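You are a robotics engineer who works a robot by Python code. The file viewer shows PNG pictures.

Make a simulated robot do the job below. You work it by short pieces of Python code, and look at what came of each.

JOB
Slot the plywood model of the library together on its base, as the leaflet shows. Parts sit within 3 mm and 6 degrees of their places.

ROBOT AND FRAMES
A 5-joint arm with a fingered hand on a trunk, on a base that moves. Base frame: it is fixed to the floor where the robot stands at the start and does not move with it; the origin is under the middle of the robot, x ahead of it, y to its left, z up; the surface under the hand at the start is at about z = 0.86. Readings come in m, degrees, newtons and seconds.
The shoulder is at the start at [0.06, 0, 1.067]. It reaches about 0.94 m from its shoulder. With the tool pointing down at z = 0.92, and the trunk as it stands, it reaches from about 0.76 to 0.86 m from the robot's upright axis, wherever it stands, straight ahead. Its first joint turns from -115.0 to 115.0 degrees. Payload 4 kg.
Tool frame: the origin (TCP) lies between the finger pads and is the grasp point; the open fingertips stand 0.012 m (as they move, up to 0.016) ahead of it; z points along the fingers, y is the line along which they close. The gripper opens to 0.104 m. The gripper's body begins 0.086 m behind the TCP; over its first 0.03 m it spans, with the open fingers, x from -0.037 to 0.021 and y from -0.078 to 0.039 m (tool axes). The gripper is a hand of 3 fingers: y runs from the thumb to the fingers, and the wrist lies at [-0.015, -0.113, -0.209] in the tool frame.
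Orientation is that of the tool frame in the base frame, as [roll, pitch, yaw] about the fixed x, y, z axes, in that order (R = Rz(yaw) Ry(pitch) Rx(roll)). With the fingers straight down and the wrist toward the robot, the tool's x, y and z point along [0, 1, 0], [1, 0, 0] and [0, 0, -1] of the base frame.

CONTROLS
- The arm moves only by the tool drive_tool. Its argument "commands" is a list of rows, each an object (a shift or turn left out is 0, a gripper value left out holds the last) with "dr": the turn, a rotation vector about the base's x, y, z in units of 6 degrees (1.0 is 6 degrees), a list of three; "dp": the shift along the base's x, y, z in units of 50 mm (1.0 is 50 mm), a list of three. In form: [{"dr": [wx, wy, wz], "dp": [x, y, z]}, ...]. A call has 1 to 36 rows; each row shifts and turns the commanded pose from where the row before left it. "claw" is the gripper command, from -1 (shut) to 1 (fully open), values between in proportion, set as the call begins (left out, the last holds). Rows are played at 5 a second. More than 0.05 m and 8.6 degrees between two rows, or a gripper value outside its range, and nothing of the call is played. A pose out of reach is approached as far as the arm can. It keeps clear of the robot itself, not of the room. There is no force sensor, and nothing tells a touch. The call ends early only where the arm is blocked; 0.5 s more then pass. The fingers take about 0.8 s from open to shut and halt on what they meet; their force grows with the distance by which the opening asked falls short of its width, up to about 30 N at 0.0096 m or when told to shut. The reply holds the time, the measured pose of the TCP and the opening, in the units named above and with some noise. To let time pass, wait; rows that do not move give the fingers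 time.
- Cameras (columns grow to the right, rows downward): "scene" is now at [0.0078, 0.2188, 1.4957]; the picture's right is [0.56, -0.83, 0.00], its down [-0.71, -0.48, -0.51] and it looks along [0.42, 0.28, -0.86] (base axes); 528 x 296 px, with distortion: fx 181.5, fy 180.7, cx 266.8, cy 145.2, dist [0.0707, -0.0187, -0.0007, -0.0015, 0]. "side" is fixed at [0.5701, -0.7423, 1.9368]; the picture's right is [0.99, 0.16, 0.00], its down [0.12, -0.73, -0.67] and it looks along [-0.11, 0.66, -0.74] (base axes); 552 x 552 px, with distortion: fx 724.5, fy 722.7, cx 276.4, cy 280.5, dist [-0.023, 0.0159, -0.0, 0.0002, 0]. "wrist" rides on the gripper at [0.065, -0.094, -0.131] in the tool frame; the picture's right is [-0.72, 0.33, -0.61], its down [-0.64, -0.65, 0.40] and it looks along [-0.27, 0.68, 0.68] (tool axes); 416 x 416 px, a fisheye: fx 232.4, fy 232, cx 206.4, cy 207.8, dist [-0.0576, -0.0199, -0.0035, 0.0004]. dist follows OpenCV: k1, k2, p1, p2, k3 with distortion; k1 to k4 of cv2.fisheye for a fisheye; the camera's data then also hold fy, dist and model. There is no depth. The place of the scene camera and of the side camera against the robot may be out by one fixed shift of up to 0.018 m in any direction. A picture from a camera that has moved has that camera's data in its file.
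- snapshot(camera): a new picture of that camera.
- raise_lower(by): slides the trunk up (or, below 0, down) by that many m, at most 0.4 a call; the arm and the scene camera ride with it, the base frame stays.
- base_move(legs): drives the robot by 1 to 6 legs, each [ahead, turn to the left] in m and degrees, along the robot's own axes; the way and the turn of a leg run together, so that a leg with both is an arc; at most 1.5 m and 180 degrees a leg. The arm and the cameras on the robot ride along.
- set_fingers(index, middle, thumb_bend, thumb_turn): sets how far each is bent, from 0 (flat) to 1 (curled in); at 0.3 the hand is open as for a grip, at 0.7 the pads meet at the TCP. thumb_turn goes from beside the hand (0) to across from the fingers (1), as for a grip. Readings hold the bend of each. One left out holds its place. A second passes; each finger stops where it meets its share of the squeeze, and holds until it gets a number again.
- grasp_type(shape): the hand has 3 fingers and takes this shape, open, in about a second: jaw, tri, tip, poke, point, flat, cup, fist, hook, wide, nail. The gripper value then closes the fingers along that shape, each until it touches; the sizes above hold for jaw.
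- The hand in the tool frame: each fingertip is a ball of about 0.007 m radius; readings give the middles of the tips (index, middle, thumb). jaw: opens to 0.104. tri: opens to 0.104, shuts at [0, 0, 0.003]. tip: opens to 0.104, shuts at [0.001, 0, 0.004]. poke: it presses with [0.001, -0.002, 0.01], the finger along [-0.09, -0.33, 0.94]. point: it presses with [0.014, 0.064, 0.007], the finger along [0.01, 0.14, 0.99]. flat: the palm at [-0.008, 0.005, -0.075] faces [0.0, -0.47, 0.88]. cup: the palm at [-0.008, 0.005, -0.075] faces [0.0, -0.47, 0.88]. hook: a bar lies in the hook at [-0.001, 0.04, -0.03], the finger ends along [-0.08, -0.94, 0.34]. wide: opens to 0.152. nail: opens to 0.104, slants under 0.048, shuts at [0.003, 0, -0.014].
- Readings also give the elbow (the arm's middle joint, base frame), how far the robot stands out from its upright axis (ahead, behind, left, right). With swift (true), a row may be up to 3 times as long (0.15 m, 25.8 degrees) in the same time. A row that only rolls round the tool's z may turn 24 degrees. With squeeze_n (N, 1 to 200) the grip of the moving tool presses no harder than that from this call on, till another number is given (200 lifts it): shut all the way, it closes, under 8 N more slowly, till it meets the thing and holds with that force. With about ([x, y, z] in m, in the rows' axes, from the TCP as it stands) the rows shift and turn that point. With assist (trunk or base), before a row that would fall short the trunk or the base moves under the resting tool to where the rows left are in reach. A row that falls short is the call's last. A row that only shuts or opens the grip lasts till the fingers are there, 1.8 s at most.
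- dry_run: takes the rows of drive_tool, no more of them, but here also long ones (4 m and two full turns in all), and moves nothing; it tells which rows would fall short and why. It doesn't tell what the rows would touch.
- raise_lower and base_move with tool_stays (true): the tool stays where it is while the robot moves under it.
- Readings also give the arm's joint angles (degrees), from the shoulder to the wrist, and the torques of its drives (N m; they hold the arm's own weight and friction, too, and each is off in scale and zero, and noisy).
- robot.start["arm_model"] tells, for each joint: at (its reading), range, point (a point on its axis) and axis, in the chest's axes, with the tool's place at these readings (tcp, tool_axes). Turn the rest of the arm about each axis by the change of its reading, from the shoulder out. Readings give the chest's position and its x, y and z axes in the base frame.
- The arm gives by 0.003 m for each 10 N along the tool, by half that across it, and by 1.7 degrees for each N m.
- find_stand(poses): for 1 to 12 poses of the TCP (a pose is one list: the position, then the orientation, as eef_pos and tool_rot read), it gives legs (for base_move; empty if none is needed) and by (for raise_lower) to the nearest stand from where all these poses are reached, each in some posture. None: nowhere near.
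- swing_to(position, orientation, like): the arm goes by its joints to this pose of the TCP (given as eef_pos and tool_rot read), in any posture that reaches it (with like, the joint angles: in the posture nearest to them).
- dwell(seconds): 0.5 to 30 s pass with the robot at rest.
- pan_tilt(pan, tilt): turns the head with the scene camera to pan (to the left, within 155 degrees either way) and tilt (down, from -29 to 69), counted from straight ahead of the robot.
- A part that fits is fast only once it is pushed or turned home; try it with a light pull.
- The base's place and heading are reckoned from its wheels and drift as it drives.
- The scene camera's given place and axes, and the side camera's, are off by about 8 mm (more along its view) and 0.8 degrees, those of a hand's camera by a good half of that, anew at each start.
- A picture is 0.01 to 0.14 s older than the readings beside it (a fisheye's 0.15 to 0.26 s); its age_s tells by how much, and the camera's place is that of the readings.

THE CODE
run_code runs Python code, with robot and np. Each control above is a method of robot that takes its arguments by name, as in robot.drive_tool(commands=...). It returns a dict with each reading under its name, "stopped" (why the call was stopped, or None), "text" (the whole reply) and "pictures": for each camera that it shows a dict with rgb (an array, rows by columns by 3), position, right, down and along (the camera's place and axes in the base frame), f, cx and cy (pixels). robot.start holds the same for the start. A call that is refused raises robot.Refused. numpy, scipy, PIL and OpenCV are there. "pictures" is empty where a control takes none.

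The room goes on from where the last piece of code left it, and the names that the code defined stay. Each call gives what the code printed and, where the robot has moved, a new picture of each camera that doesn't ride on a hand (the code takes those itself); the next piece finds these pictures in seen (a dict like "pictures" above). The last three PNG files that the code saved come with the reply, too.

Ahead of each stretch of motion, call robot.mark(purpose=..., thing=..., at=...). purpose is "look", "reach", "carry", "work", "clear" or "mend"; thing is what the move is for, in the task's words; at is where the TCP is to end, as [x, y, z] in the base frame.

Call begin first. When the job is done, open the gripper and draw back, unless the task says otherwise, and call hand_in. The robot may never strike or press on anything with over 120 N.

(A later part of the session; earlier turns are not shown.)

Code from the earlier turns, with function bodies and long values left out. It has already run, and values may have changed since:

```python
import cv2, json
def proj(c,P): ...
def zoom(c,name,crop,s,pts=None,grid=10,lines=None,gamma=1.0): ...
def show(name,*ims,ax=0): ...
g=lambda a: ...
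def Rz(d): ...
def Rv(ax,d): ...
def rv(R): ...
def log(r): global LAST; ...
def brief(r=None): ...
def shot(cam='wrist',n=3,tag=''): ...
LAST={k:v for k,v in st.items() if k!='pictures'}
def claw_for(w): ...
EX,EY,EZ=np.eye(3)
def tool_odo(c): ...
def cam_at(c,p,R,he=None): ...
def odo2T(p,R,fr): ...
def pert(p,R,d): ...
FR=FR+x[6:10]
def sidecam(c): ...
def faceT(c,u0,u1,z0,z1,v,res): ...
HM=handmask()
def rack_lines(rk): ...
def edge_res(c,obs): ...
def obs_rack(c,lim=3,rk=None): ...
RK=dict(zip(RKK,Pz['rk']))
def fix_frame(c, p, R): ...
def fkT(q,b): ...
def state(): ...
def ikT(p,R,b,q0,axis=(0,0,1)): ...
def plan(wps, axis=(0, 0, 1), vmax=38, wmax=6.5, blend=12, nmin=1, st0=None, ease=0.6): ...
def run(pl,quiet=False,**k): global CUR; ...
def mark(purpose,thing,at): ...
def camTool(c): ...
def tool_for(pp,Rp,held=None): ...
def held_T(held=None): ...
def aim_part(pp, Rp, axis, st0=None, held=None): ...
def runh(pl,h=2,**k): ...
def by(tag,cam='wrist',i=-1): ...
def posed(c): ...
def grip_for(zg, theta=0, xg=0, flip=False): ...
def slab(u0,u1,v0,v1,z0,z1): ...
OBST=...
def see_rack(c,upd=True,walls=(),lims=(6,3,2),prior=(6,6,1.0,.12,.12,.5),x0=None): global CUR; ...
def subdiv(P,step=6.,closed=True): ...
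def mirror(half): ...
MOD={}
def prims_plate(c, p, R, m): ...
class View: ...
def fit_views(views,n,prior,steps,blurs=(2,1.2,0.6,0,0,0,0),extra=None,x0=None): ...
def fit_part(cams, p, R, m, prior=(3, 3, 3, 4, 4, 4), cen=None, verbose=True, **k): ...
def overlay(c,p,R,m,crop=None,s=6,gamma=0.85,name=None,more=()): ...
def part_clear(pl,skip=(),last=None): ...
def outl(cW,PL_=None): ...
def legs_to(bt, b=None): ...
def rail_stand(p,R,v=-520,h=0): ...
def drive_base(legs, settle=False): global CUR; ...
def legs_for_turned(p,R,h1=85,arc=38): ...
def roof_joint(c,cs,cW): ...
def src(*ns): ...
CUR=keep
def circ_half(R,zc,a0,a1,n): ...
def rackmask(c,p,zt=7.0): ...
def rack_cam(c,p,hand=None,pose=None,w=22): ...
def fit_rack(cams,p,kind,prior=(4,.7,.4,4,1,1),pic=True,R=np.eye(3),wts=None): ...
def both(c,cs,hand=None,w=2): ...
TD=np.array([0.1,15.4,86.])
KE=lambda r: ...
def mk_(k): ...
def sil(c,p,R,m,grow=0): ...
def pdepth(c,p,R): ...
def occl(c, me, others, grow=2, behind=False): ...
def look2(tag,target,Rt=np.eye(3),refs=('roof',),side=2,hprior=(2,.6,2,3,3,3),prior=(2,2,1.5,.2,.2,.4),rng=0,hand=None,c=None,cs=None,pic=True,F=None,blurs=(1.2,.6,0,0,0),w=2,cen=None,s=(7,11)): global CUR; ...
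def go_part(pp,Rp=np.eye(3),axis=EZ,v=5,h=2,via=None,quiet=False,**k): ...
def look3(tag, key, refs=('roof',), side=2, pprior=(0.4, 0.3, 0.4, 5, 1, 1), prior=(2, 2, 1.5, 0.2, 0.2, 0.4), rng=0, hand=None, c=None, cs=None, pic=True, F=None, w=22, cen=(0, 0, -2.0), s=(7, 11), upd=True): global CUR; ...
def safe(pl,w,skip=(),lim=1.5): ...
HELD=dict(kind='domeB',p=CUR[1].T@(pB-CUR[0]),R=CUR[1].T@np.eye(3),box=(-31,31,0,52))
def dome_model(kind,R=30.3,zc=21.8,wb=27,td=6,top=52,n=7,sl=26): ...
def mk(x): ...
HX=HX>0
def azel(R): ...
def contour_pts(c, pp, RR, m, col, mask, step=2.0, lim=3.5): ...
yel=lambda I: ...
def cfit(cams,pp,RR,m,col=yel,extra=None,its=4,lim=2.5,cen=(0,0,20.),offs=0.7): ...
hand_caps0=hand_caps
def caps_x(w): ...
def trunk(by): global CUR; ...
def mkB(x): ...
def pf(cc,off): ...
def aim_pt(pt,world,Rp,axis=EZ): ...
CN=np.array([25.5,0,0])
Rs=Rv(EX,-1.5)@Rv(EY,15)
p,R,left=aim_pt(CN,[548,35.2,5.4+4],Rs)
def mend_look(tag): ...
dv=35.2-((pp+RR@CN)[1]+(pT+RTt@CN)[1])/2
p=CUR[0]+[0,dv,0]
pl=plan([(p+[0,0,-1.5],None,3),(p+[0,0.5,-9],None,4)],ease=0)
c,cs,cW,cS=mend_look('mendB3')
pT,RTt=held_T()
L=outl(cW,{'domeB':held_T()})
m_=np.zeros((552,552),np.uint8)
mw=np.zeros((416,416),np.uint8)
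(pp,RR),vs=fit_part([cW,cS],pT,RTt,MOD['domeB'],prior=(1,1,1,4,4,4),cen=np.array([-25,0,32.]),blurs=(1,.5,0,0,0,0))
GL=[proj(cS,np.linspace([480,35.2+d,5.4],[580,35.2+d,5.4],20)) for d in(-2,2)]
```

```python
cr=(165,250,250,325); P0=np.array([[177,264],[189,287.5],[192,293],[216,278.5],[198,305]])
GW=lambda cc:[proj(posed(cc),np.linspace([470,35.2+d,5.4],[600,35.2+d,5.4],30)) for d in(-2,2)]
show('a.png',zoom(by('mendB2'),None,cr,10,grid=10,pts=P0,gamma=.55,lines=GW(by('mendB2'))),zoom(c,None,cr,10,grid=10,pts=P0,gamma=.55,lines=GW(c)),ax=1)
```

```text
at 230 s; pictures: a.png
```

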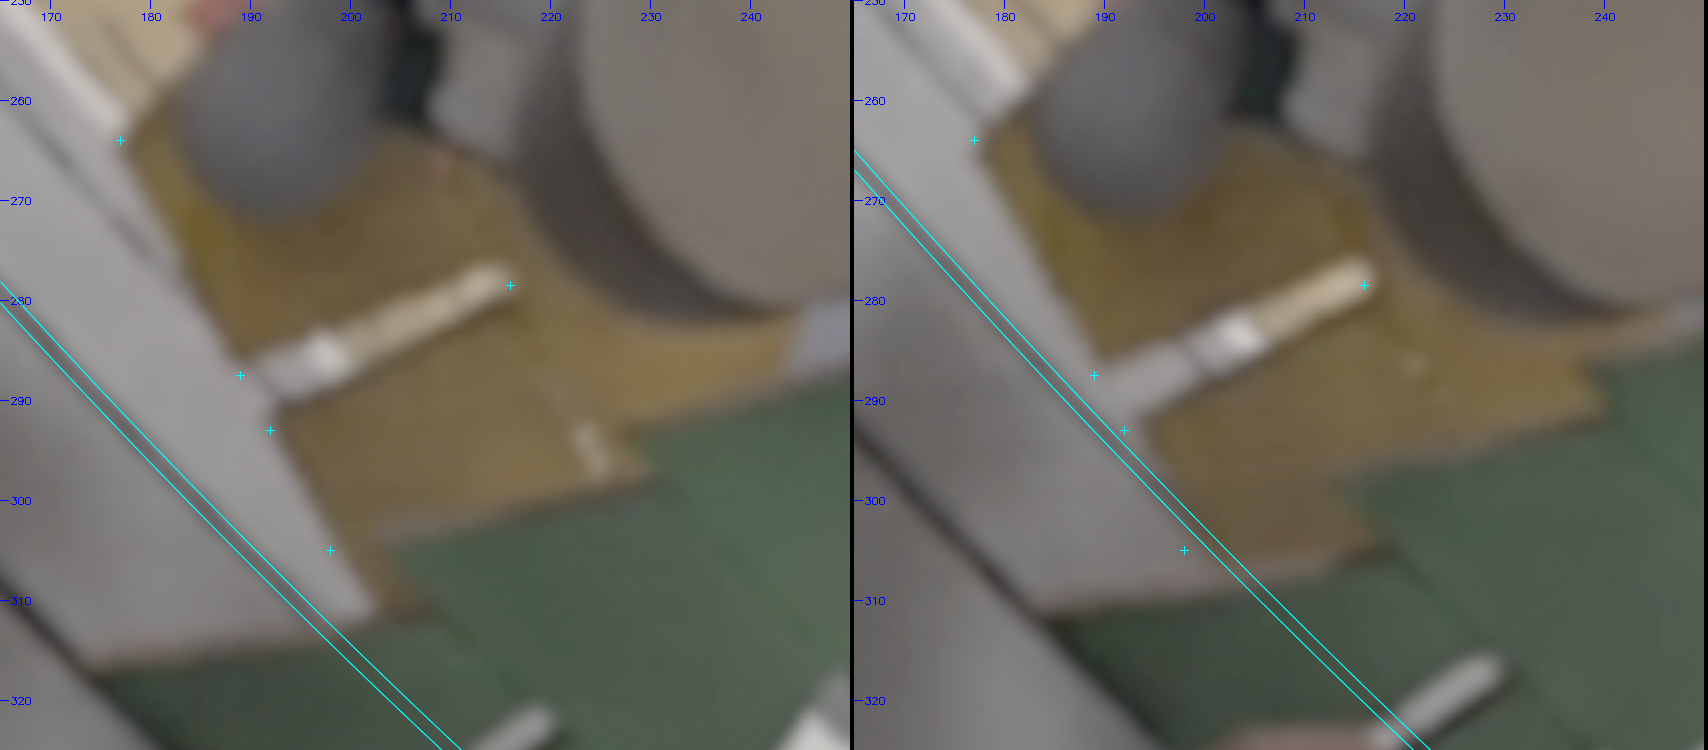

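```python
pl=plan([(CUR[0]+[0,0.6,-9],None,3)],ease=0); safe(pl,0); runh(pl,2); print(LAST['fingertips'])
c,cs,cW,cS=mend_look('mendB4'); pT,RTt=held_T(); print(pT,rv(RTt),pT+RTt@CN)
show('a.png',zoom(c,None,cr,10,grid=10,pts=P0,gamma=.55,lines=GW(c)),zoom(cs,None,(390,380,440,425),17,grid=0,gamma=.6,lines=outl(cS,{'domeB':held_T()})),ax=1)
```

```text
clear [(9.1, 'rack', 3), (11.4, 'rack', 3)] left -0.01 rows 4
aim [500.2  19.1  29.2] left -0.01 rows 6
t 230.9 eef [499.6  19.3  32.8] [136.4, 9.4, 146.4] open 0.0004 q [-15.6, 57.6, 140.2, -98.6, -9.5] tq [1.29, -12.69, 3.29, 1.17, 0.03] base [0.3755, -0.4897, 39.4] chestz 1.1758
[[0.0042, -0.0121, -0.0049], [-0.0121, 0.0114, 0.0071], [-0.0053, 0.0092, -0.0037]]
seen [499.6  19.7  31.9] turn [44.41 -4.07 15.36] corr [-0.    0.57 -0.73 -0.01  0.15 -0.01] sd [1.  0.6 0.2] [('g0', 52), ('g1', 38), ('g2', 18), ('F', 108), ('B', 5)] []
[522.51339651  36.2944332    1.44542592] [-1.24275463 14.91051777  3.7221006 ] [547.10163504  37.85953131  -5.1286895 ]
at 231 s; pictures: scene, side, a.png
```

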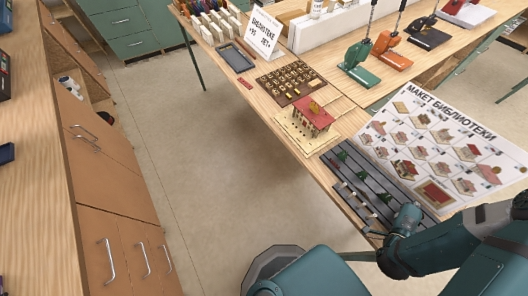

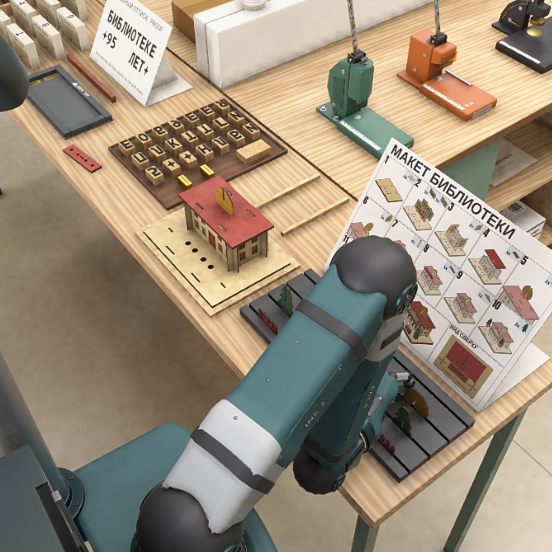

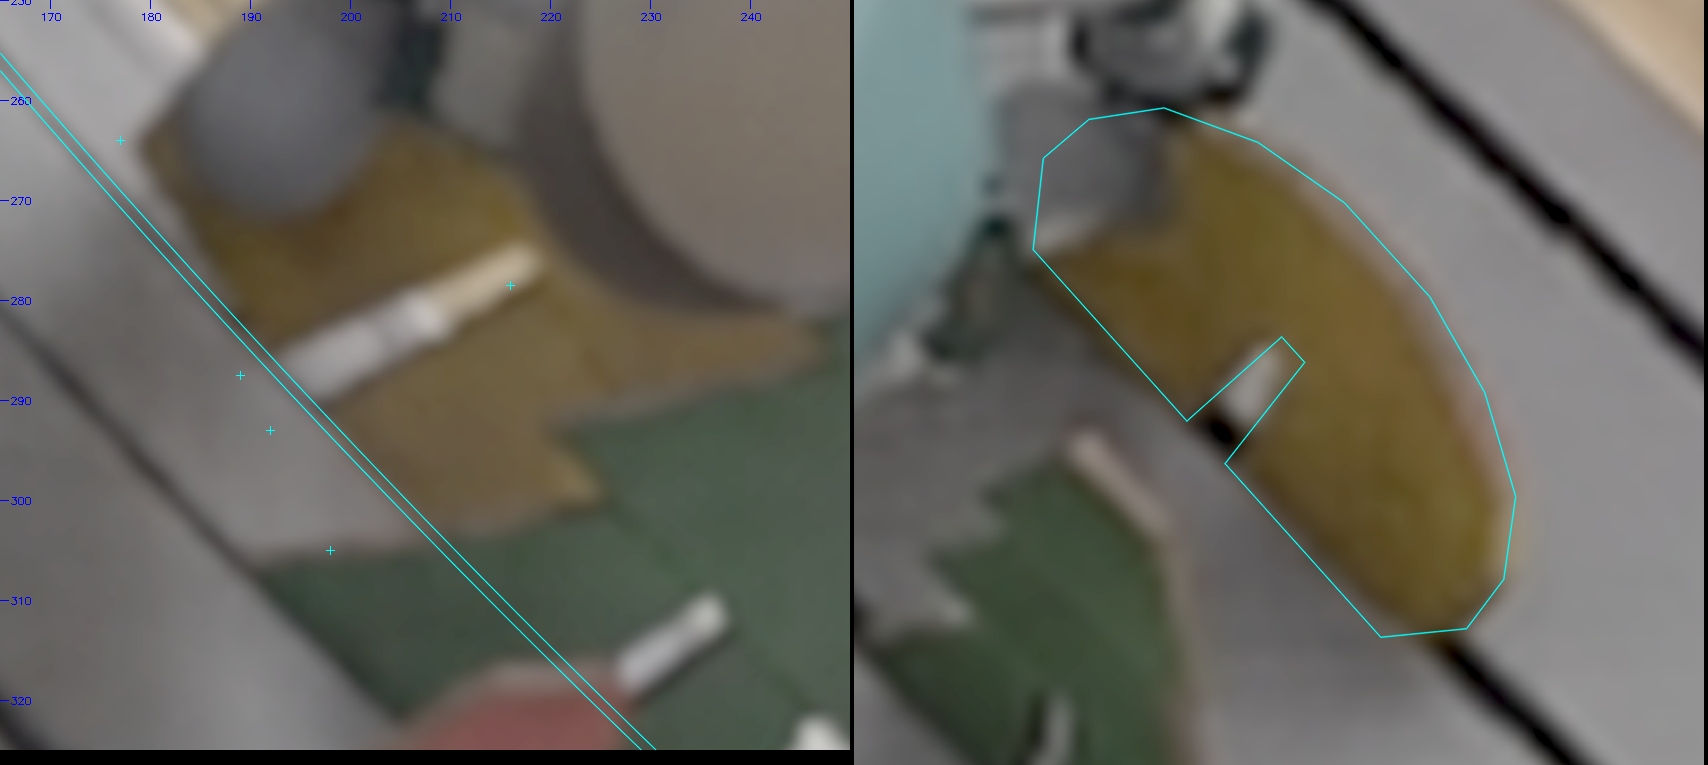

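```python
mark('mend','dome half with the slot from the bottom',CUR[0])
r=log(robot.set_fingers(index=0.77,middle=0.5,thumb_bend=0.76)); brief(); print(r['fingertips'],r['bend'])
c,cs,cW,cS=mend_look('mendB5')
show('a.png',zoom(c,None,(150,225,265,325),7.5,grid=10,gamma=.55,lines=GW(c)),zoom(cs,None,(385,370,445,425),14,grid=0,gamma=.6),ax=1)
```

```text
t 231.8 eef [501.2  20.6  29.8] [136.8, 9.1, 146.4] open 0.0052 q [-15.5, 57.9, 140.1, -98.3, -9.3] tq [-0.18, -19.82, 1.09, -0.9, 0.16] base [0.3756, -0.4897, 39.4] chestz 1.1756
[[0.0049, -0.0103, -0.0087], [-0.0119, 0.032, 0.0044], [-0.0051, 0.0055, -0.0038]] [0.78, 0.5, 0.75, 1.0]
seen [500.9  19.9  28.5] turn [43.98 -3.91 15.25] corr [-0.   -0.03 -0.58  0.03  0.06  0.  ] sd [1.  0.6 0.2] [('g0', 52), ('g1', 40), ('g2', 13), ('F', 105), ('B', 3)] []
at 232 s; pictures: scene, side, a.png
```

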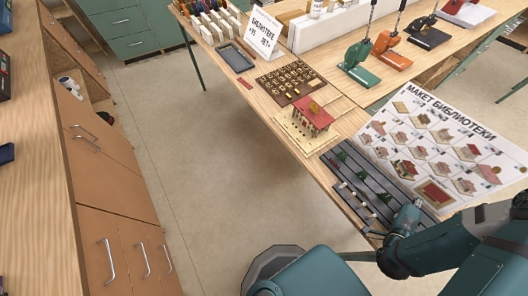

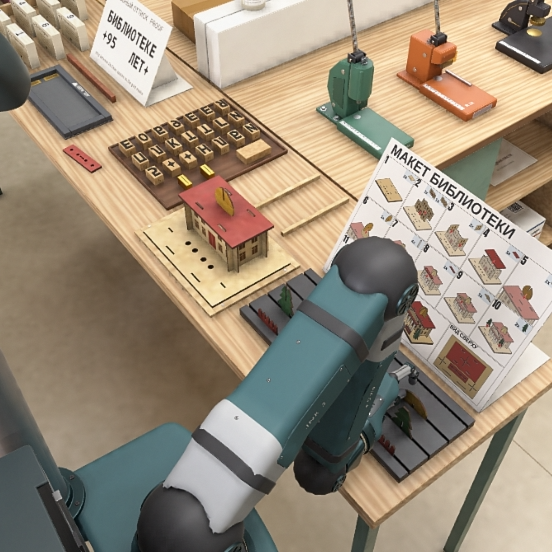

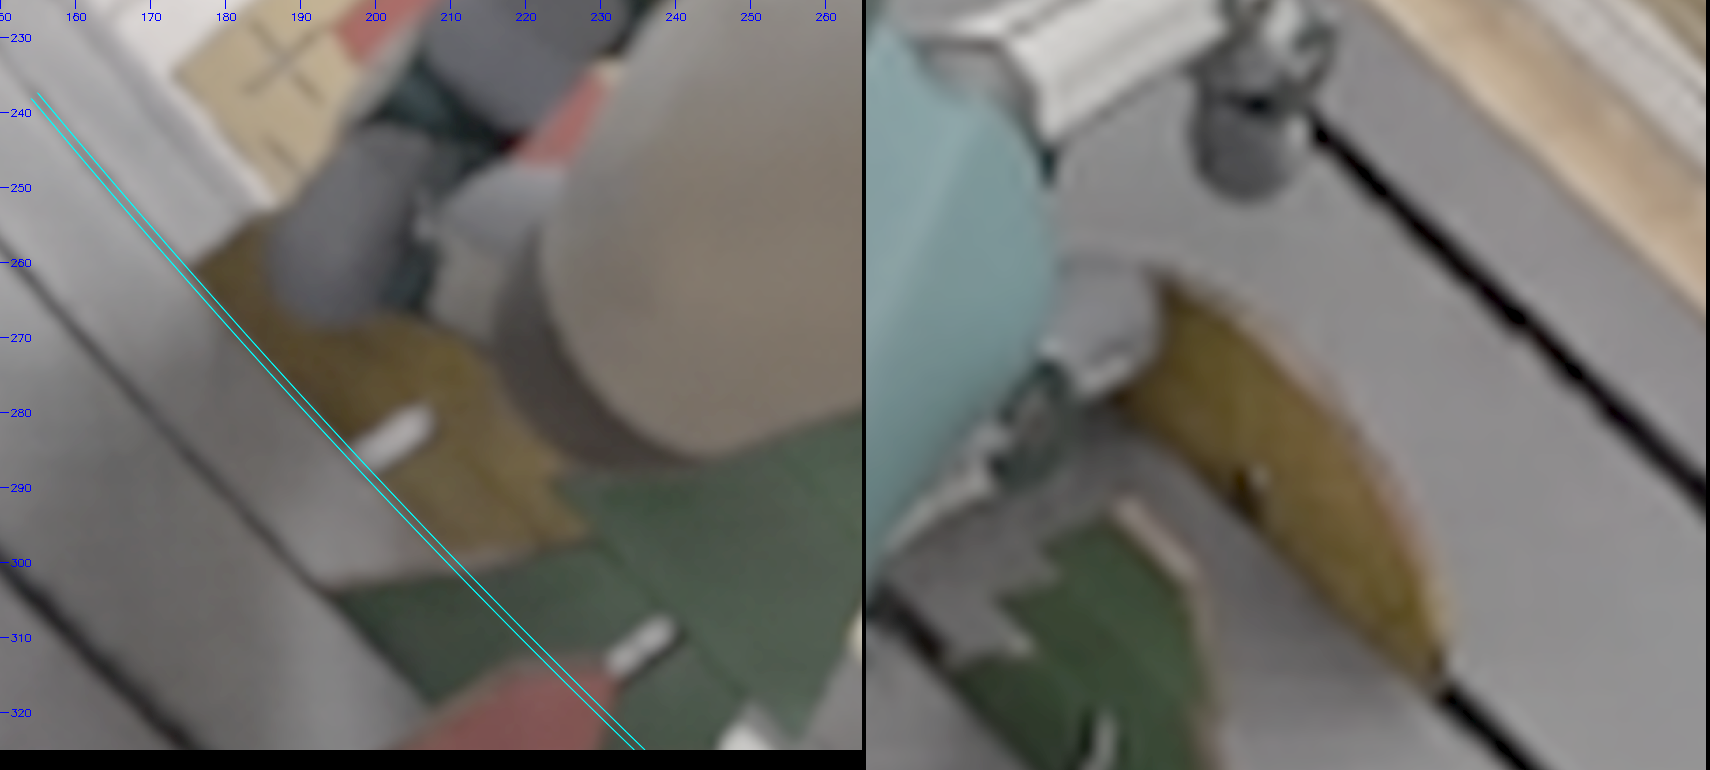

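```python
PDB=np.array([522.,35.2,-8.5]); OBST['domeB']=slab(489,555,33,37,0,44)
mark('mend','dome half with the slot from the bottom',CUR[0]+[0,0,110])
pl=plan([(CUR[0]+[-1,-2,10],None,6),(CUR[0]+[-1,-2,50],None,16),(CUR[0]+[-6,22,105],None,24)]); safe(pl,0,skip=('domeB',)); print(np.max(pl['qs'],0)); run(pl)
hand_caps=hand_caps0
GB=grip_for(30.5,39,-18.5); pgB,RgB=tool_for(PDB,np.eye(3),GB); bt=rail_stand(pgB,RgB,v=-510); bt[3]=state()[1][3]
qg=ikT(pgB,RgB,bt,[-57,50,100,-20,-50]); print(bt,qg)
q,b=state(); qc=ikT(pgB+np.r_[-150*np.cos(np.radians(57)),-150*np.sin(np.radians(57)),170],RgB,bt,qg[0])[0]; pc,Rc=fkT(qc,b); print(qc,pc)
pl=plan([(CUR[0]+[-50,10,55],None),(pc,Rc)],blend=40); safe(pl,18); print(np.max(pl['qs'],0)); run(pl,claw=claw_for(0.018))
legs=legs_to(bt); print(legs)
```

```text
clear [(11.0, 'rack', 3), (13.2, 'treeB2_', 1)] left 0.21 rows 9
[-15.55133884  57.38745602 146.33615229 -80.81102994  -9.19535612]
aim [494.9  41.9 133.5] left 0.21 rows 9
t 234.1 eef [493.2  43.2 133.5] [136.8, 9.1, 146.6] open 0.0048 q [-15.8, 34.2, 146.0, -80.6, -9.2] tq [0.52, -15.85, -2.18, -0.9, 0.07] base [0.3755, -0.4897, 39.4] chestz 1.1756
[  27.22949463 -510.            0.          304.73911017] (array([-54.30409538,  54.34350493,  95.09495457, -24.88395278,
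       -49.70391051]), np.float64(-0.0005975695737867494), np.float64(1.619824791273832e-13))
[-53.5480379   15.02198516 129.46733254 -19.93485549 -49.7039847 ] [205.6177969  -66.04645851 194.14627112]
clear [(72.9, 'treeA2', 1), (79.3, 'treeA2', 1)] left 0.00 rows 17
[-16.82973592  31.94971027 145.97174949 -19.93485549  -9.19523852]
aim [205.6 -66.  194.1] left 0.00 rows 17
t 238.0 eef [206.1 -64.6 195.7] [173.8, 39.0, -143.3] open 0.0174 q [-53.5, 14.9, 129.6, -20.0, -49.8] tq [-0.42, -15.4, -6.07, -0.74, 0.15] base [0.3756, -0.4897, 39.4] chestz 1.1756
[[np.float64(-0.03244512111664886), np.float64(-85.37563171405382)], [np.float64(-0.5427105209176505), 0]]
at 238 s; pictures: scene, side
```

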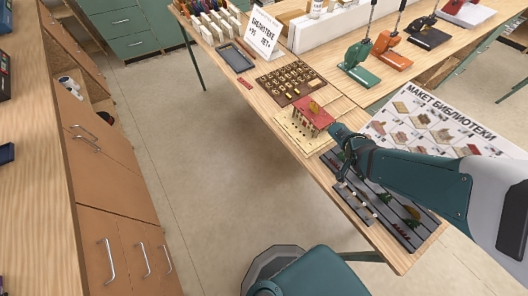

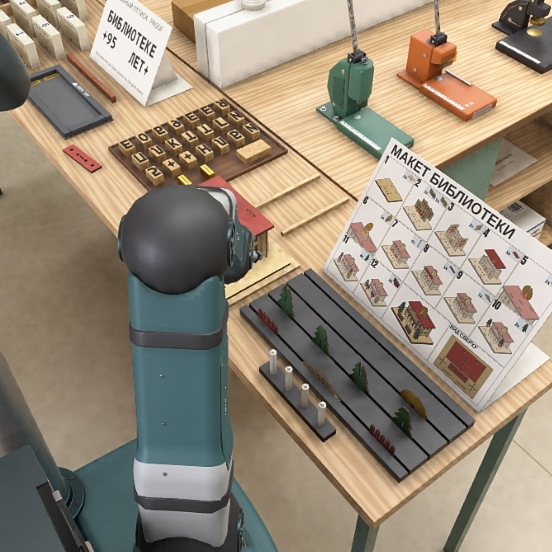

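```python
cs=shot('side',10,'aftermend'); cr=(255,275,445,465)
show('a.png',zoom(by('leaf','side'),None,cr,4.6,grid=0,gamma=.75),zoom(cs,None,cr,4.6,grid=0,gamma=.75),ax=1)
cr=(345,355,425,440)
show('b.png',zoom(by('leaf','side'),None,cr,10,grid=10,gamma=.7),zoom(cs,None,cr,10,grid=10,gamma=.7),ax=1)
```

```text
at 238 s; pictures: a.png, b.png
```

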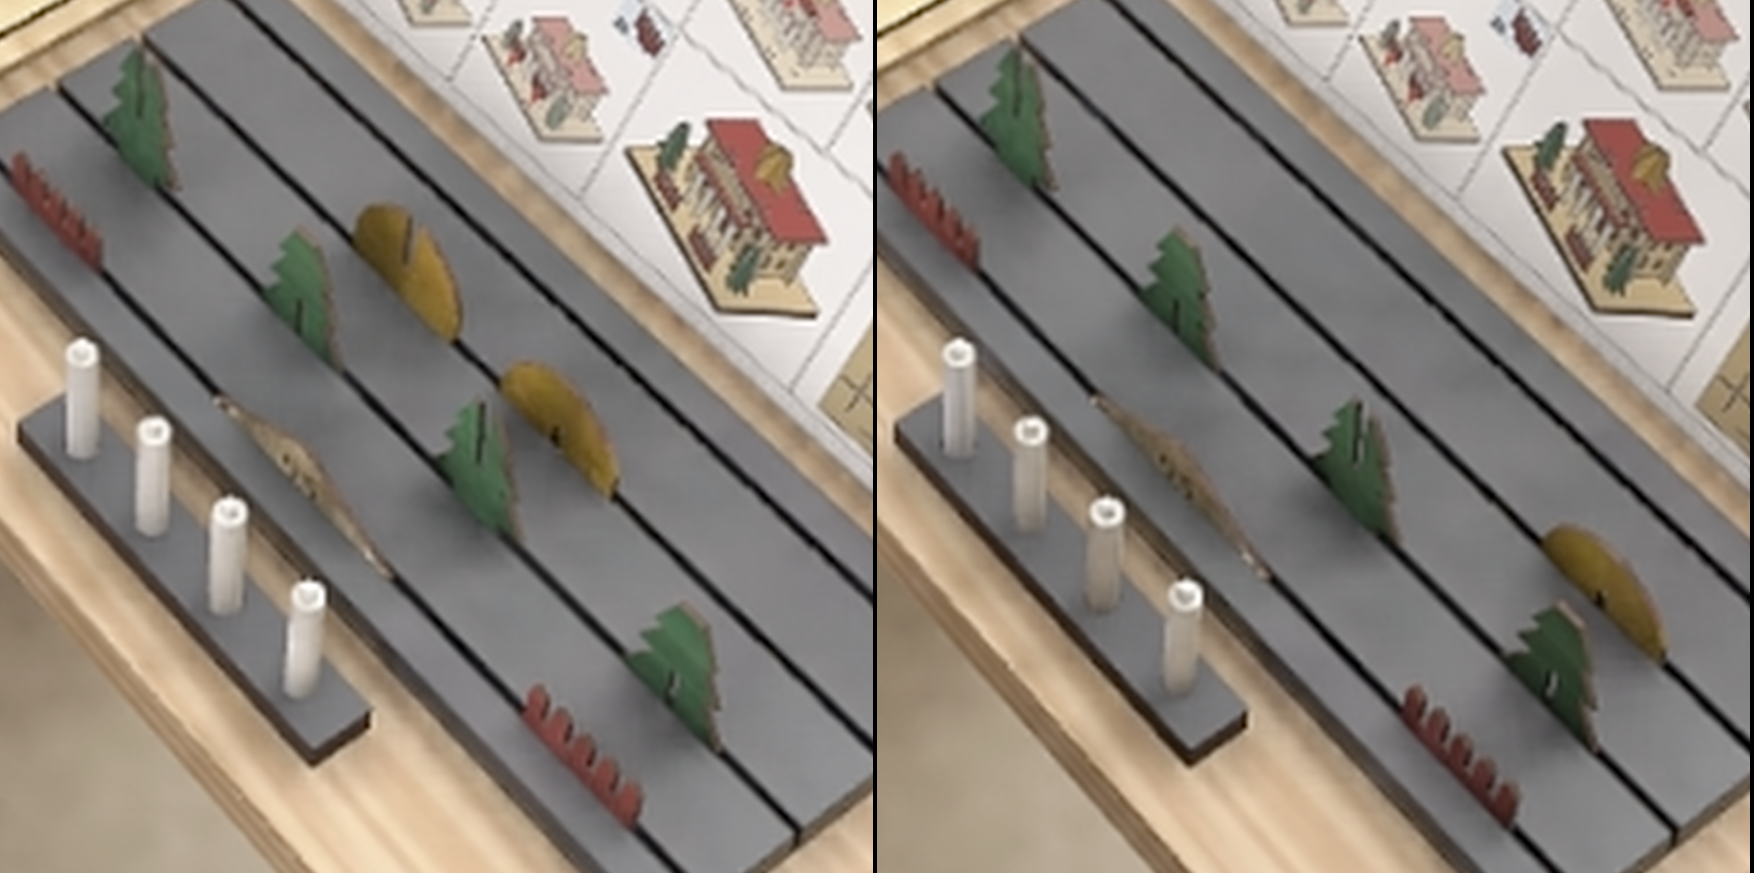

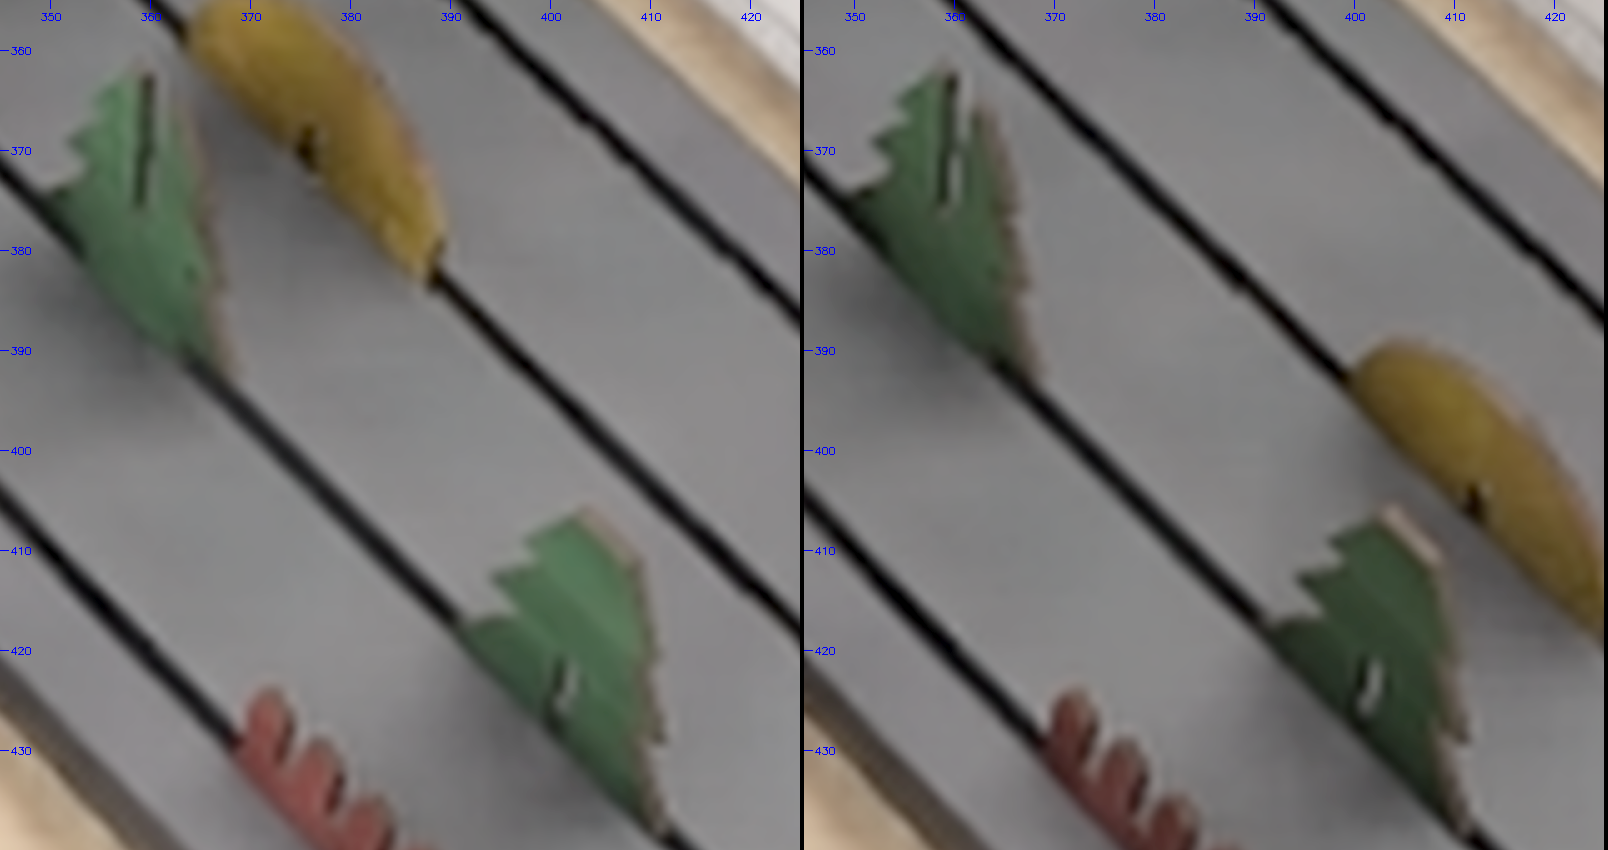

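```python
mark('mend','dome half with the slot from the bottom',pgB)
drive_base(legs)
pre=pgB+[-22,0,66]
pl=plan([(pre+[-20,-15,45],RgB),(pre,RgB,24)],blend=30); safe(pl,18,lim=14); runh(pl,2)
c=shot('wrist',6,'overdomeB2'); cs=shot('side',8,'overdomeB2'); c['mask']=HM
cW=cam_at(c,*odo2T(*tool_odo(c),FR))
zoom(c,'a.png',(0,60,330,416),2.8,grid=0,lines=outl(cW,{'domeB':(PDB,np.eye(3))})+[proj(cW,np.linspace(A,B,40)) for A,B,_,_ in rack_lines(RK).values()]);
cm=posed(by('mendB'))
show('b.png',g(faceT(cm,405,470,0,80,-11.4,0.1)),g(faceT(cm,510,575,0,80,-11.4,0.1)),g(faceT(posed(by('overdomeB')),302,367,0,80,-11.4,0.1)),ax=1)
```

```text
by legs [418.7 -91.1 194.1] by wheels [416.4 -90.1 195.6] heading diff 0.59
clear [(30.3, 'treeA2', 1), (33.4, 'treeA2', 1)] left 1.63 rows 8
aim [478.5  35.7  90.1] left 1.63 rows 10
t 246.9 eef [477.2  34.6  91.6] [174.1, 39.1, 134.4] open 0.0174 q [-55.6, 44.4, 100.7, -20.4, -50.0] tq [-0.46, -24.45, -6.65, -0.83, 0.15] base [-0.0292, -0.1013, -45.5] chestz 1.1756
at 247 s; pictures: scene, side, a.png, b.png
```

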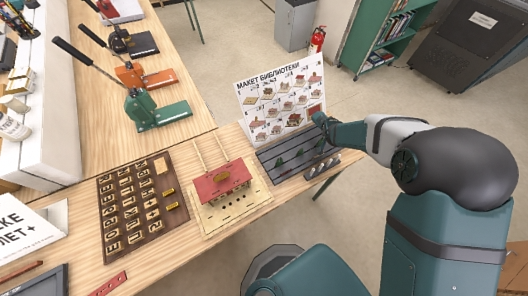

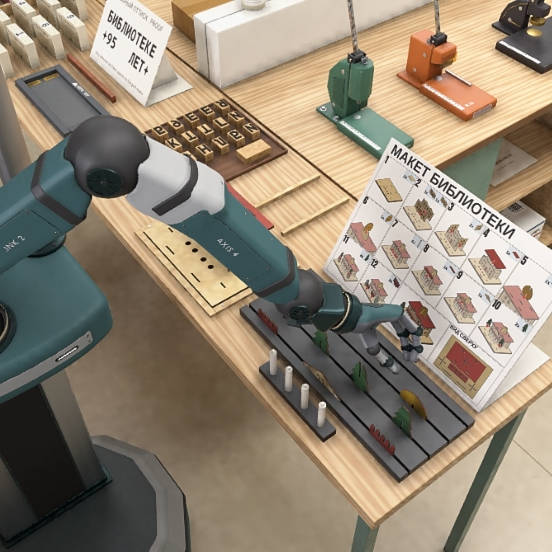

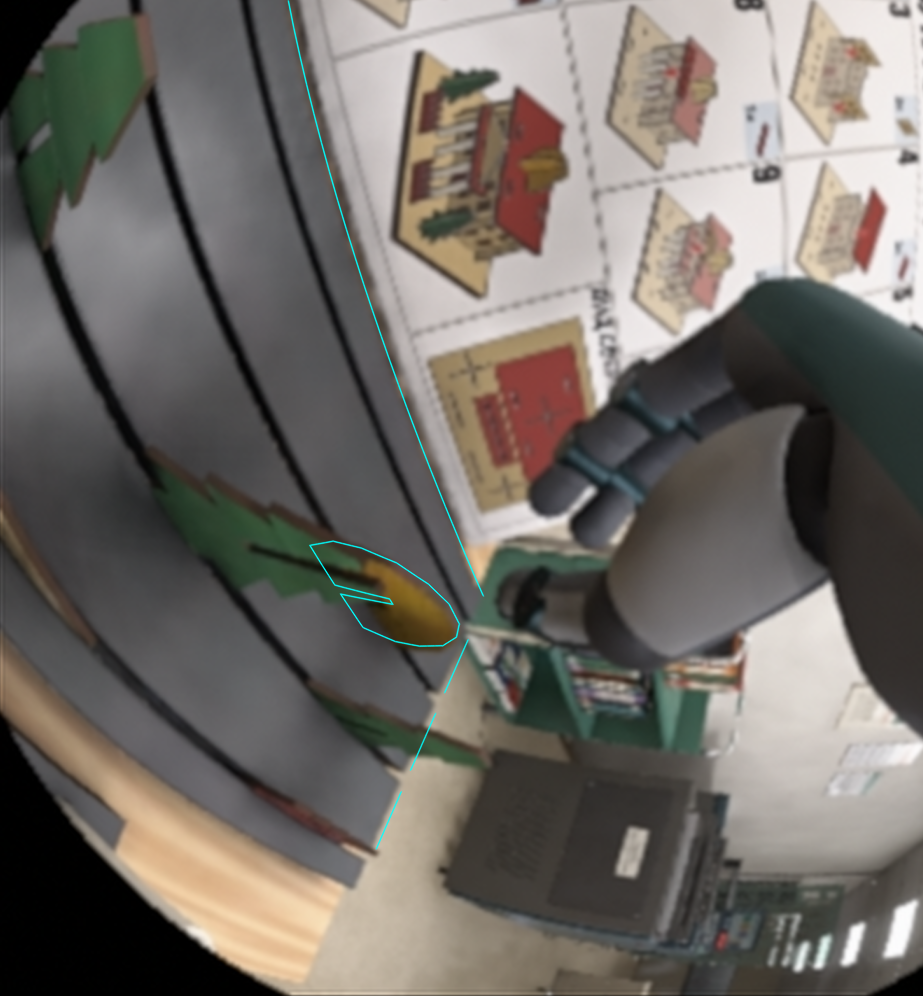

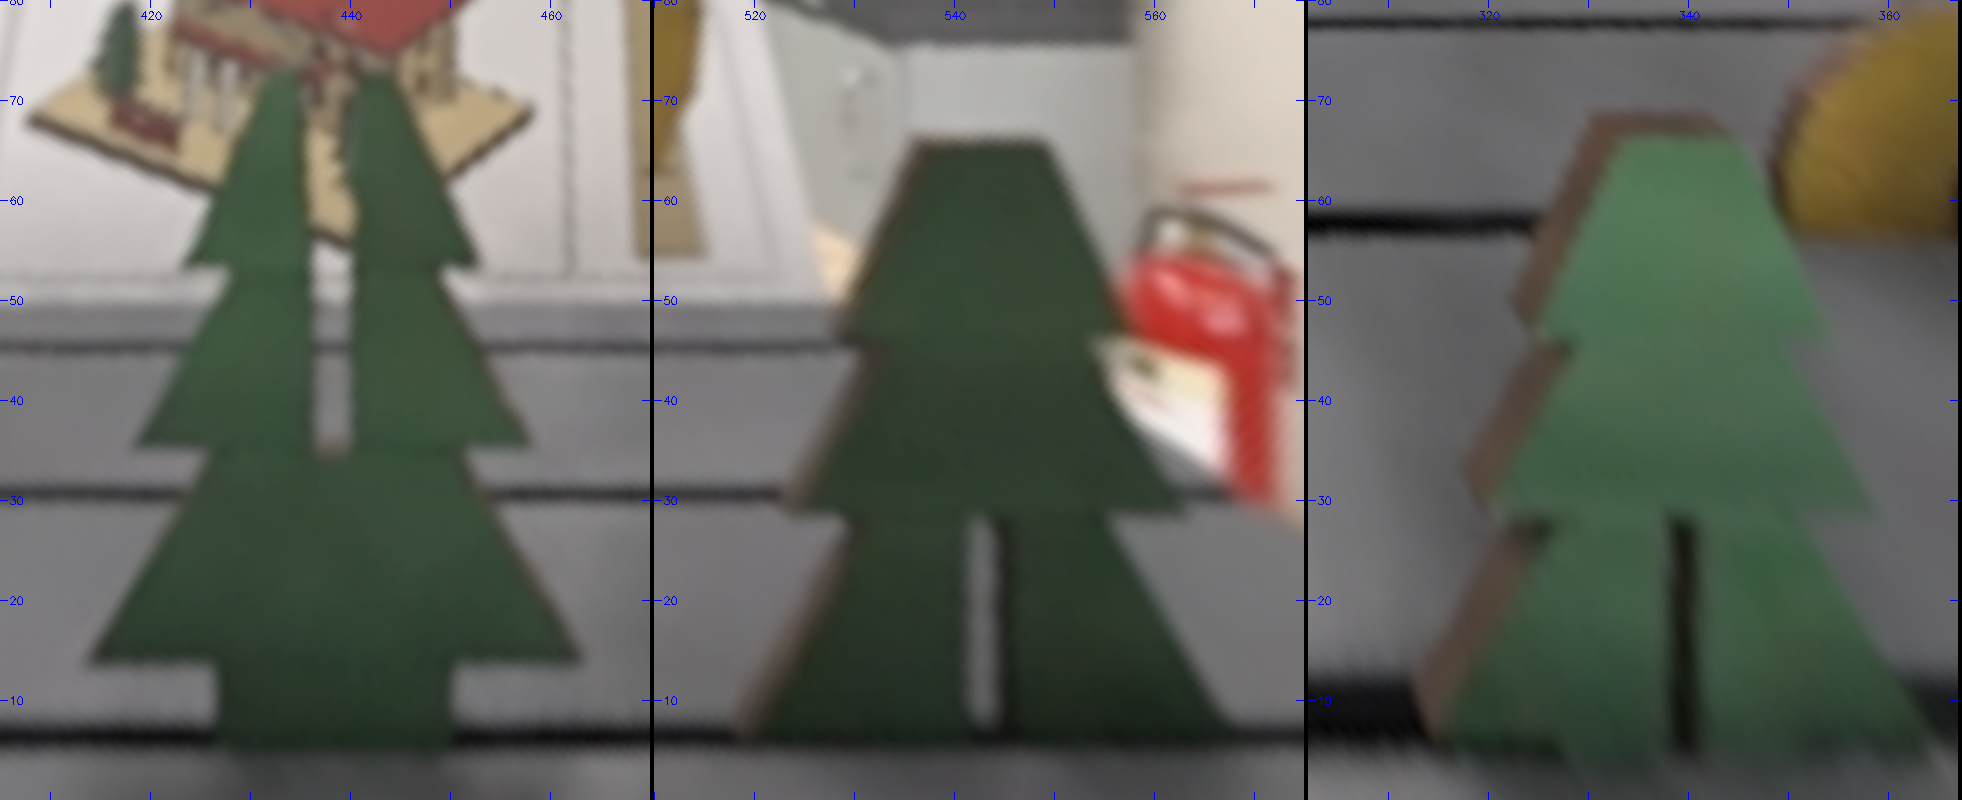

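```python
TP=[(11.8,0),(11.8,14.4),(24.6,14.4),(12.8,36.3),(19.7,36.3),(10.5,54.2),(14.6,54.2),(6.3,73.8)]
MOD['treeA']=dict(poly=mirror([(7,-8),(8,-7),(8,0)]+TP+[(2.7,73.8),(1.65,36.3)]),t=2.8); MOD['treeB']=dict(poly=mirror([(1.65,36.3),(2.7,0)]+TP),t=2.8)
RP={'treeA1':[231,-9.9,-0.5],'treeB1':[334,-9.9,-8.5],'treeA2':[437.5,-9.9,-0.5],'treeB2':[544,-9.9,-8.5]}; RP={k:(np.array(v,float),np.eye(3)) for k,v in RP.items()}
use={'treeA1':['overfront','overdomeA','overback'],'treeB1':['overfront','overdomeA','overback','liftback'],'treeA2':['overback','overdomeA','overside2','mendB'],'treeB2':['overback','liftback','mendB']}
ims=[]
for k in RP:
    p=RP[k][0]; cams=[rack_cam(by(t),p,HM if t!='mendB' else HX) for t in use[k]]+[rack_cam(by('aftermend','side'),p)]
    RP[k]=fit_rack(cams,p,k[:-1],prior=(4,.4,.7,4,.5,.5),pic=False)
    ims.append(np.hstack([cv2.resize(overlay(cc,*RP[k],MOD[k[:-1]],s=6,gamma=.7),(330,330)) for cc in cams]))
show('a.png',*ims)
pB,RB=fit_rack([rack_cam(by('aftermend','side'),PDB)],PDB,'domeB',prior=(4,.3,.3,4,.3,.3),pic=False)
```

```text
numpy/_core/fromnumeric.py:3860: RuntimeWarning: Mean of empty slice.
  return _methods._mean(a, axis=axis, dtype=dtype,
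numpy/_core/_methods.py:144: RuntimeWarning: invalid value encountered in divide
  ret = ret.dtype.type(ret / rcount)
treeA [229.85  -9.85  -0.84] turn [-1.95 -0.11 -0.91] sd [0.16 0.12 0.24 0.15 0.18 0.23] [0.86, 0.88, nan, 0.77]
treeB [334.3  -10.    -8.84] turn [ 0.21  0.23 -0.21] sd [0.15 0.12 0.16 0.14 0.18 0.21] [0.94, 0.71, 0.67, 1.23, 0.91]
treeA [ 4.3861e+02 -1.0390e+01 -3.2000e-01] turn [ 2.01 -0.18 -0.38] sd [0.05 0.09 0.05 0.11 0.07 0.18] [1.38, 1.07, 1.28, 0.64, 1.04]
treeB [543.79 -10.12  -8.65] turn [-0.13 -0.06  0.93] sd [0.08 0.09 0.05 0.13 0.11 0.19] [0.83, 0.75, 0.6, 1.03]
domeB [525.73  35.74  -8.79] turn [3.26 0.   0.01] sd [0.23 0.24 0.26 0.45 0.27 0.23] [1.11]
at 247 s; pictures: a.png
```

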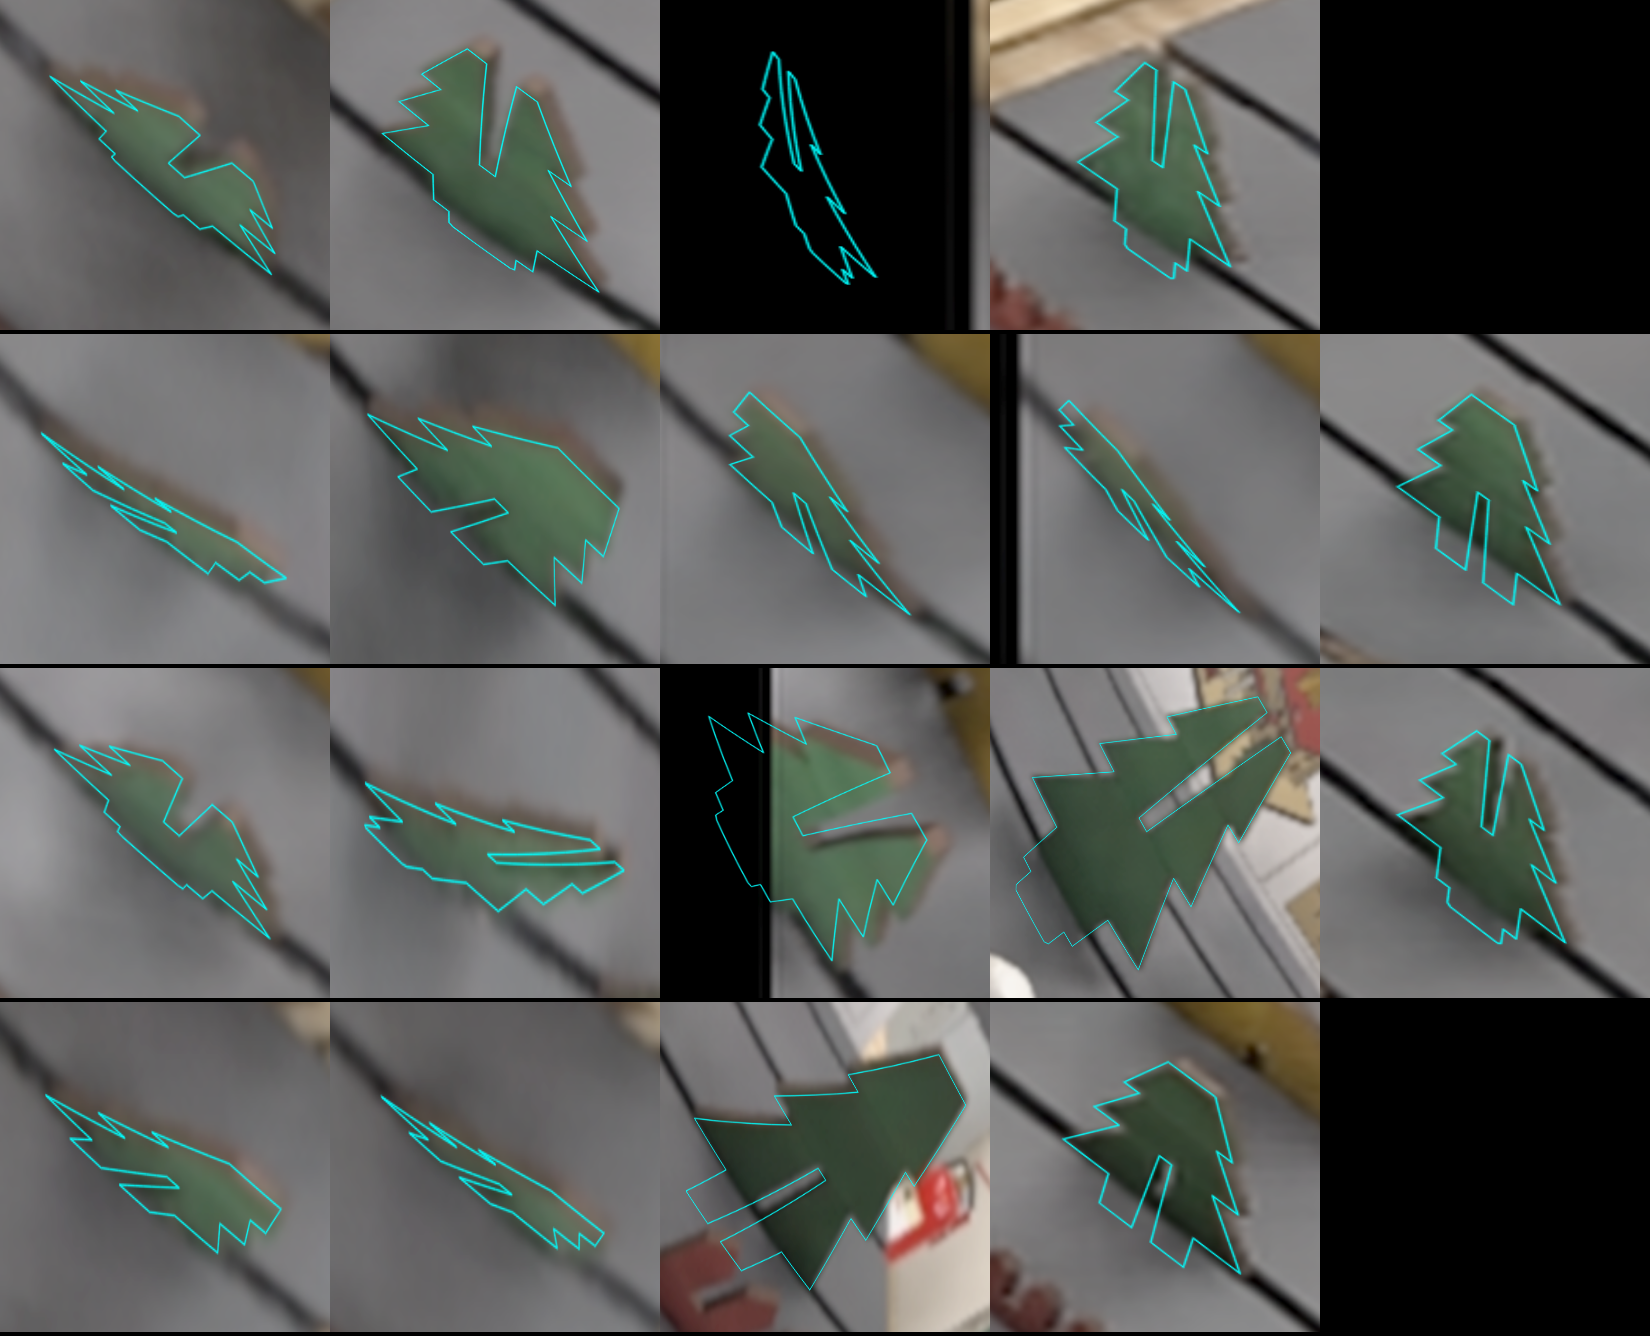

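```python
RP['domeB']=(pB,RB); OBST['domeB']=slab(494,557,33,37,0,44)
def see_rack2(c,keys,hand=None,prior=(6,6,1.0,.15,.15,.5),coarse=True,pic=True,lims=(6,3,2),free=None):
    global CUR
    hand=HM if hand is None else hand; c['mask']=hand; po,Ro=odo2T(*tool_odo(c),FR); see_rack(c,upd=False,lims=lims,prior=prior); p0,R0=c['pose']
    def wc(x): d=cam_at(c,*pert(p0,R0,x[:6])); d['up']=EZ; return d
    ob=obs_rack(wc(np.zeros(6)),2); x=np.zeros(6)
    def extra(x):
        p,R=pert(p0,R0,x[:6]); f=edge_res(wc(x),ob)/0.7; return np.r_[(p-po)/prior[:3],rv(R@Ro.T)/prior[3:],f/(1+f*f)**.25]
    for bl in(((3,2.5,2,1.5) if coarse else (1.2,)),(.7,0,0)):
        cW=wc(x); vs=[]
        for k in keys:
            m=mk_(k); msk=hand|rackmask(cW,RP[k][0])|occl(cW,RP[k],[(*RP[j],mk_(j)) for j in RP if j!=k],2)|FISH
            vs.append(View(cW,lambda _,x,k=k,m=m:prims_plate(wc(x),*RP[k],m),msk,0.5))
        x,sd,dx=fit_views(vs,6,[30]*3+[5]*3,[.2,.2,.2,.05,.05,.05],blurs=bl,extra=extra,x0=x)
    p,R=pert(p0,R0,x); c['pose']=(p,R); fix_frame(c,p,R); CUR=[p.copy(),R.copy()]; cW=wc(x)
    print('tool',np.round(p,2),'corr',np.round(p-po,2),np.round(rv(R@Ro.T),2),'sd',np.round(sd[:3],2),[round(float(v.rms),2) for v in vs])
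    if pic: show('a.png',*[overlay(cW,*RP[k],mk_(k),s=6,gamma=.7) for k in keys],ax=1)
    return cW
yy,xx=np.mgrid[:416,:416]; FISH=np.hypot(xx-206.4,yy-207.8)>232
c=by('overdomeB2'); cW=see_rack2(c,['treeB1','treeA2','domeB','treeB2'])
```

```text
seen [480.2  35.3  91.4] turn [  5.66 -39.09   1.81] corr [ 2.95  0.17  0.71  0.04 -0.05 -0.35] sd [1.1 0.2 0.3] [('g0', 12), ('g1', 21), ('g2', 63), ('g3', 89), ('B', 5), ('R0', 7), ('R1', 3), ('R2', 3)] []
tool [479.49  35.63  90.92] corr [2.26 0.5  0.26] [ 0.13 -0.27 -0.46] sd [0.06 0.06 0.09] [0.95, 1.03, 0.64, 0.71]
at 247 s; pictures: none, as the robot has not moved
```

```python
show('b.png',*[overlay(cW,*RP[k],mk_(k),s=6,gamma=.7) for k in ['treeB1','treeA2','domeB','treeB2']],ax=1)
pB=np.array([525.7,34.9,-8.6]); pgB,RgB=tool_for(pB,np.eye(3),GB)
pl=plan([(pgB+[-4,0,24],RgB,20),(pgB,RgB,12)]); safe(pl,18,skip=('domeB',))
```

```text
clear [(0.3, 'treeA2', 2), (3.1, 'treeA2', 2)] left -0.58 rows 6
Traceback (most recent call last):
  File "code152", line 3, in <module>
    pl=plan([(pgB+[-4,0,24],RgB,20),(pgB,RgB,12)]); safe(pl,18,skip=('domeB',))
                                                    ~~~~^^^^^^^^^^^^^^^^^^^^^^^
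  File "code120", line 2, in safe
    cl=path_clear(pl,w,skip); print('clear',cl,'left %.2f'%pl['left'],'rows',len(pl['rows'])); assert cl[0][0]>lim,cl; return pl
                                                                                                      ^^^^^^^^^^^^
AssertionError: [(0.3, 'treeA2', 2), (3.1, 'treeA2', 2)]
at 247 s; pictures: none, as the robot has not moved
```

```python
def clear_plate(p,R,w,pp,RR,m):
    Q=subdiv(m['poly'],1.5); X=np.vstack([pp+np.c_[Q[:,0],np.full(len(Q),y),Q[:,1]]@RR.T for y in(-m['t']/2,m['t']/2)]); X=(X-p)@R; best=(1e9,0)
    for i,(a,b,r) in enumerate(hand_caps(w)):
        a=np.array(a,float); d=np.array(b,float)-a; t=np.clip((X-a)@d/(d@d),0,1); best=min(best,(round(float(np.linalg.norm(X-a-t[:,None]*d,axis=1).min()-r),1),i))
    return best
q,b=state()
for th in(39,36,34,32):
    G_=grip_for(31,th,-18.5); p,R=tool_for(pB,np.eye(3),G_); p2,R2=tool_for(TD,Rz(90),G_)
    print(th,clear_plate(p,R,16,*RP['treeA2'],MOD['treeA']),clear_plate(p,R,2,*RP['treeA2'],MOD['treeA']),'left %.1f'%ikT(p,R,b,q)[1],'place az',np.round(azel(R2)),legs_for_turned(p2,R2)[1:],
          [np.round(G_['R'].T@(np.array(t)-G_['p']),1).tolist() for t in((6,5,3.5),(-10.5,5,3.5),(0,-8,3))])
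for c_ in('mendB',): pass
show('a.png',*[overlay(cW,*RP[k],mk_(k),s=6,gamma=.7) for k in ['treeA2','domeB','treeB2']],ax=1)
```

```text
39 (2.0, 2) (2.0, 2) left -0.6 place az [144.  35.] (array([ 550.26474115, -486.46735447,   85.        ,  304.3534807 ]), (array([-59.30398068,  43.72181284,  95.23958622, -14.40661864,
       -49.70340274]), np.float64(-0.0010002199525506292), np.float64(7.298523810619757e-11))) [[-24.1, 6.0, 27.1], [-11.3, 5.5, 37.5], [-19.3, -7.2, 30.2]]
36 (6.0, 2) (6.1, 2) left -2.5 place az [146.  36.] (array([ 591.97710698, -486.56238161,   85.        ,  304.3534807 ]), (array([-61.0545649 ,  48.22295863,  85.02638095,  -6.98082115,
       -46.6818169 ]), np.float64(-0.001260599303355918), np.float64(7.969319901687107e-12))) [[-24.3, 6.0, 27.4], [-11.0, 5.5, 37.1], [-19.4, -7.2, 30.2]]
34 (8.7, 2) (8.7, 2) left -3.9 place az [147.  37.] (array([ 624.13326983, -486.63563826,   85.        ,  304.3534807 ]), (array([-62.30518085,  52.31434335,  76.21994403,  -1.16683325,
       -44.5943627 ]), np.float64(-0.0014349823836215649), np.float64(9.013296716971289e-12))) [[-24.5, 6.0, 27.6], [-10.8, 5.5, 36.8], [-19.4, -7.2, 30.2]]
32 (11.3, 2) (11.4, 2) left -5.3 place az [149.  38.] (array([ 660.4903298 , -486.71846519,   85.        ,  304.3534807 ]), (array([-63.62452202,  57.83829419,  64.71127292,   5.8790715 ,
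       -42.44595391]), np.float64(-0.0016080759624097448), np.float64(6.988490380267876e-13))) [[-24.6, 6.0, 27.8], [-10.6, 5.5, 36.5], [-19.4, -7.2, 30.3]]
at 247 s; pictures: a.png
```

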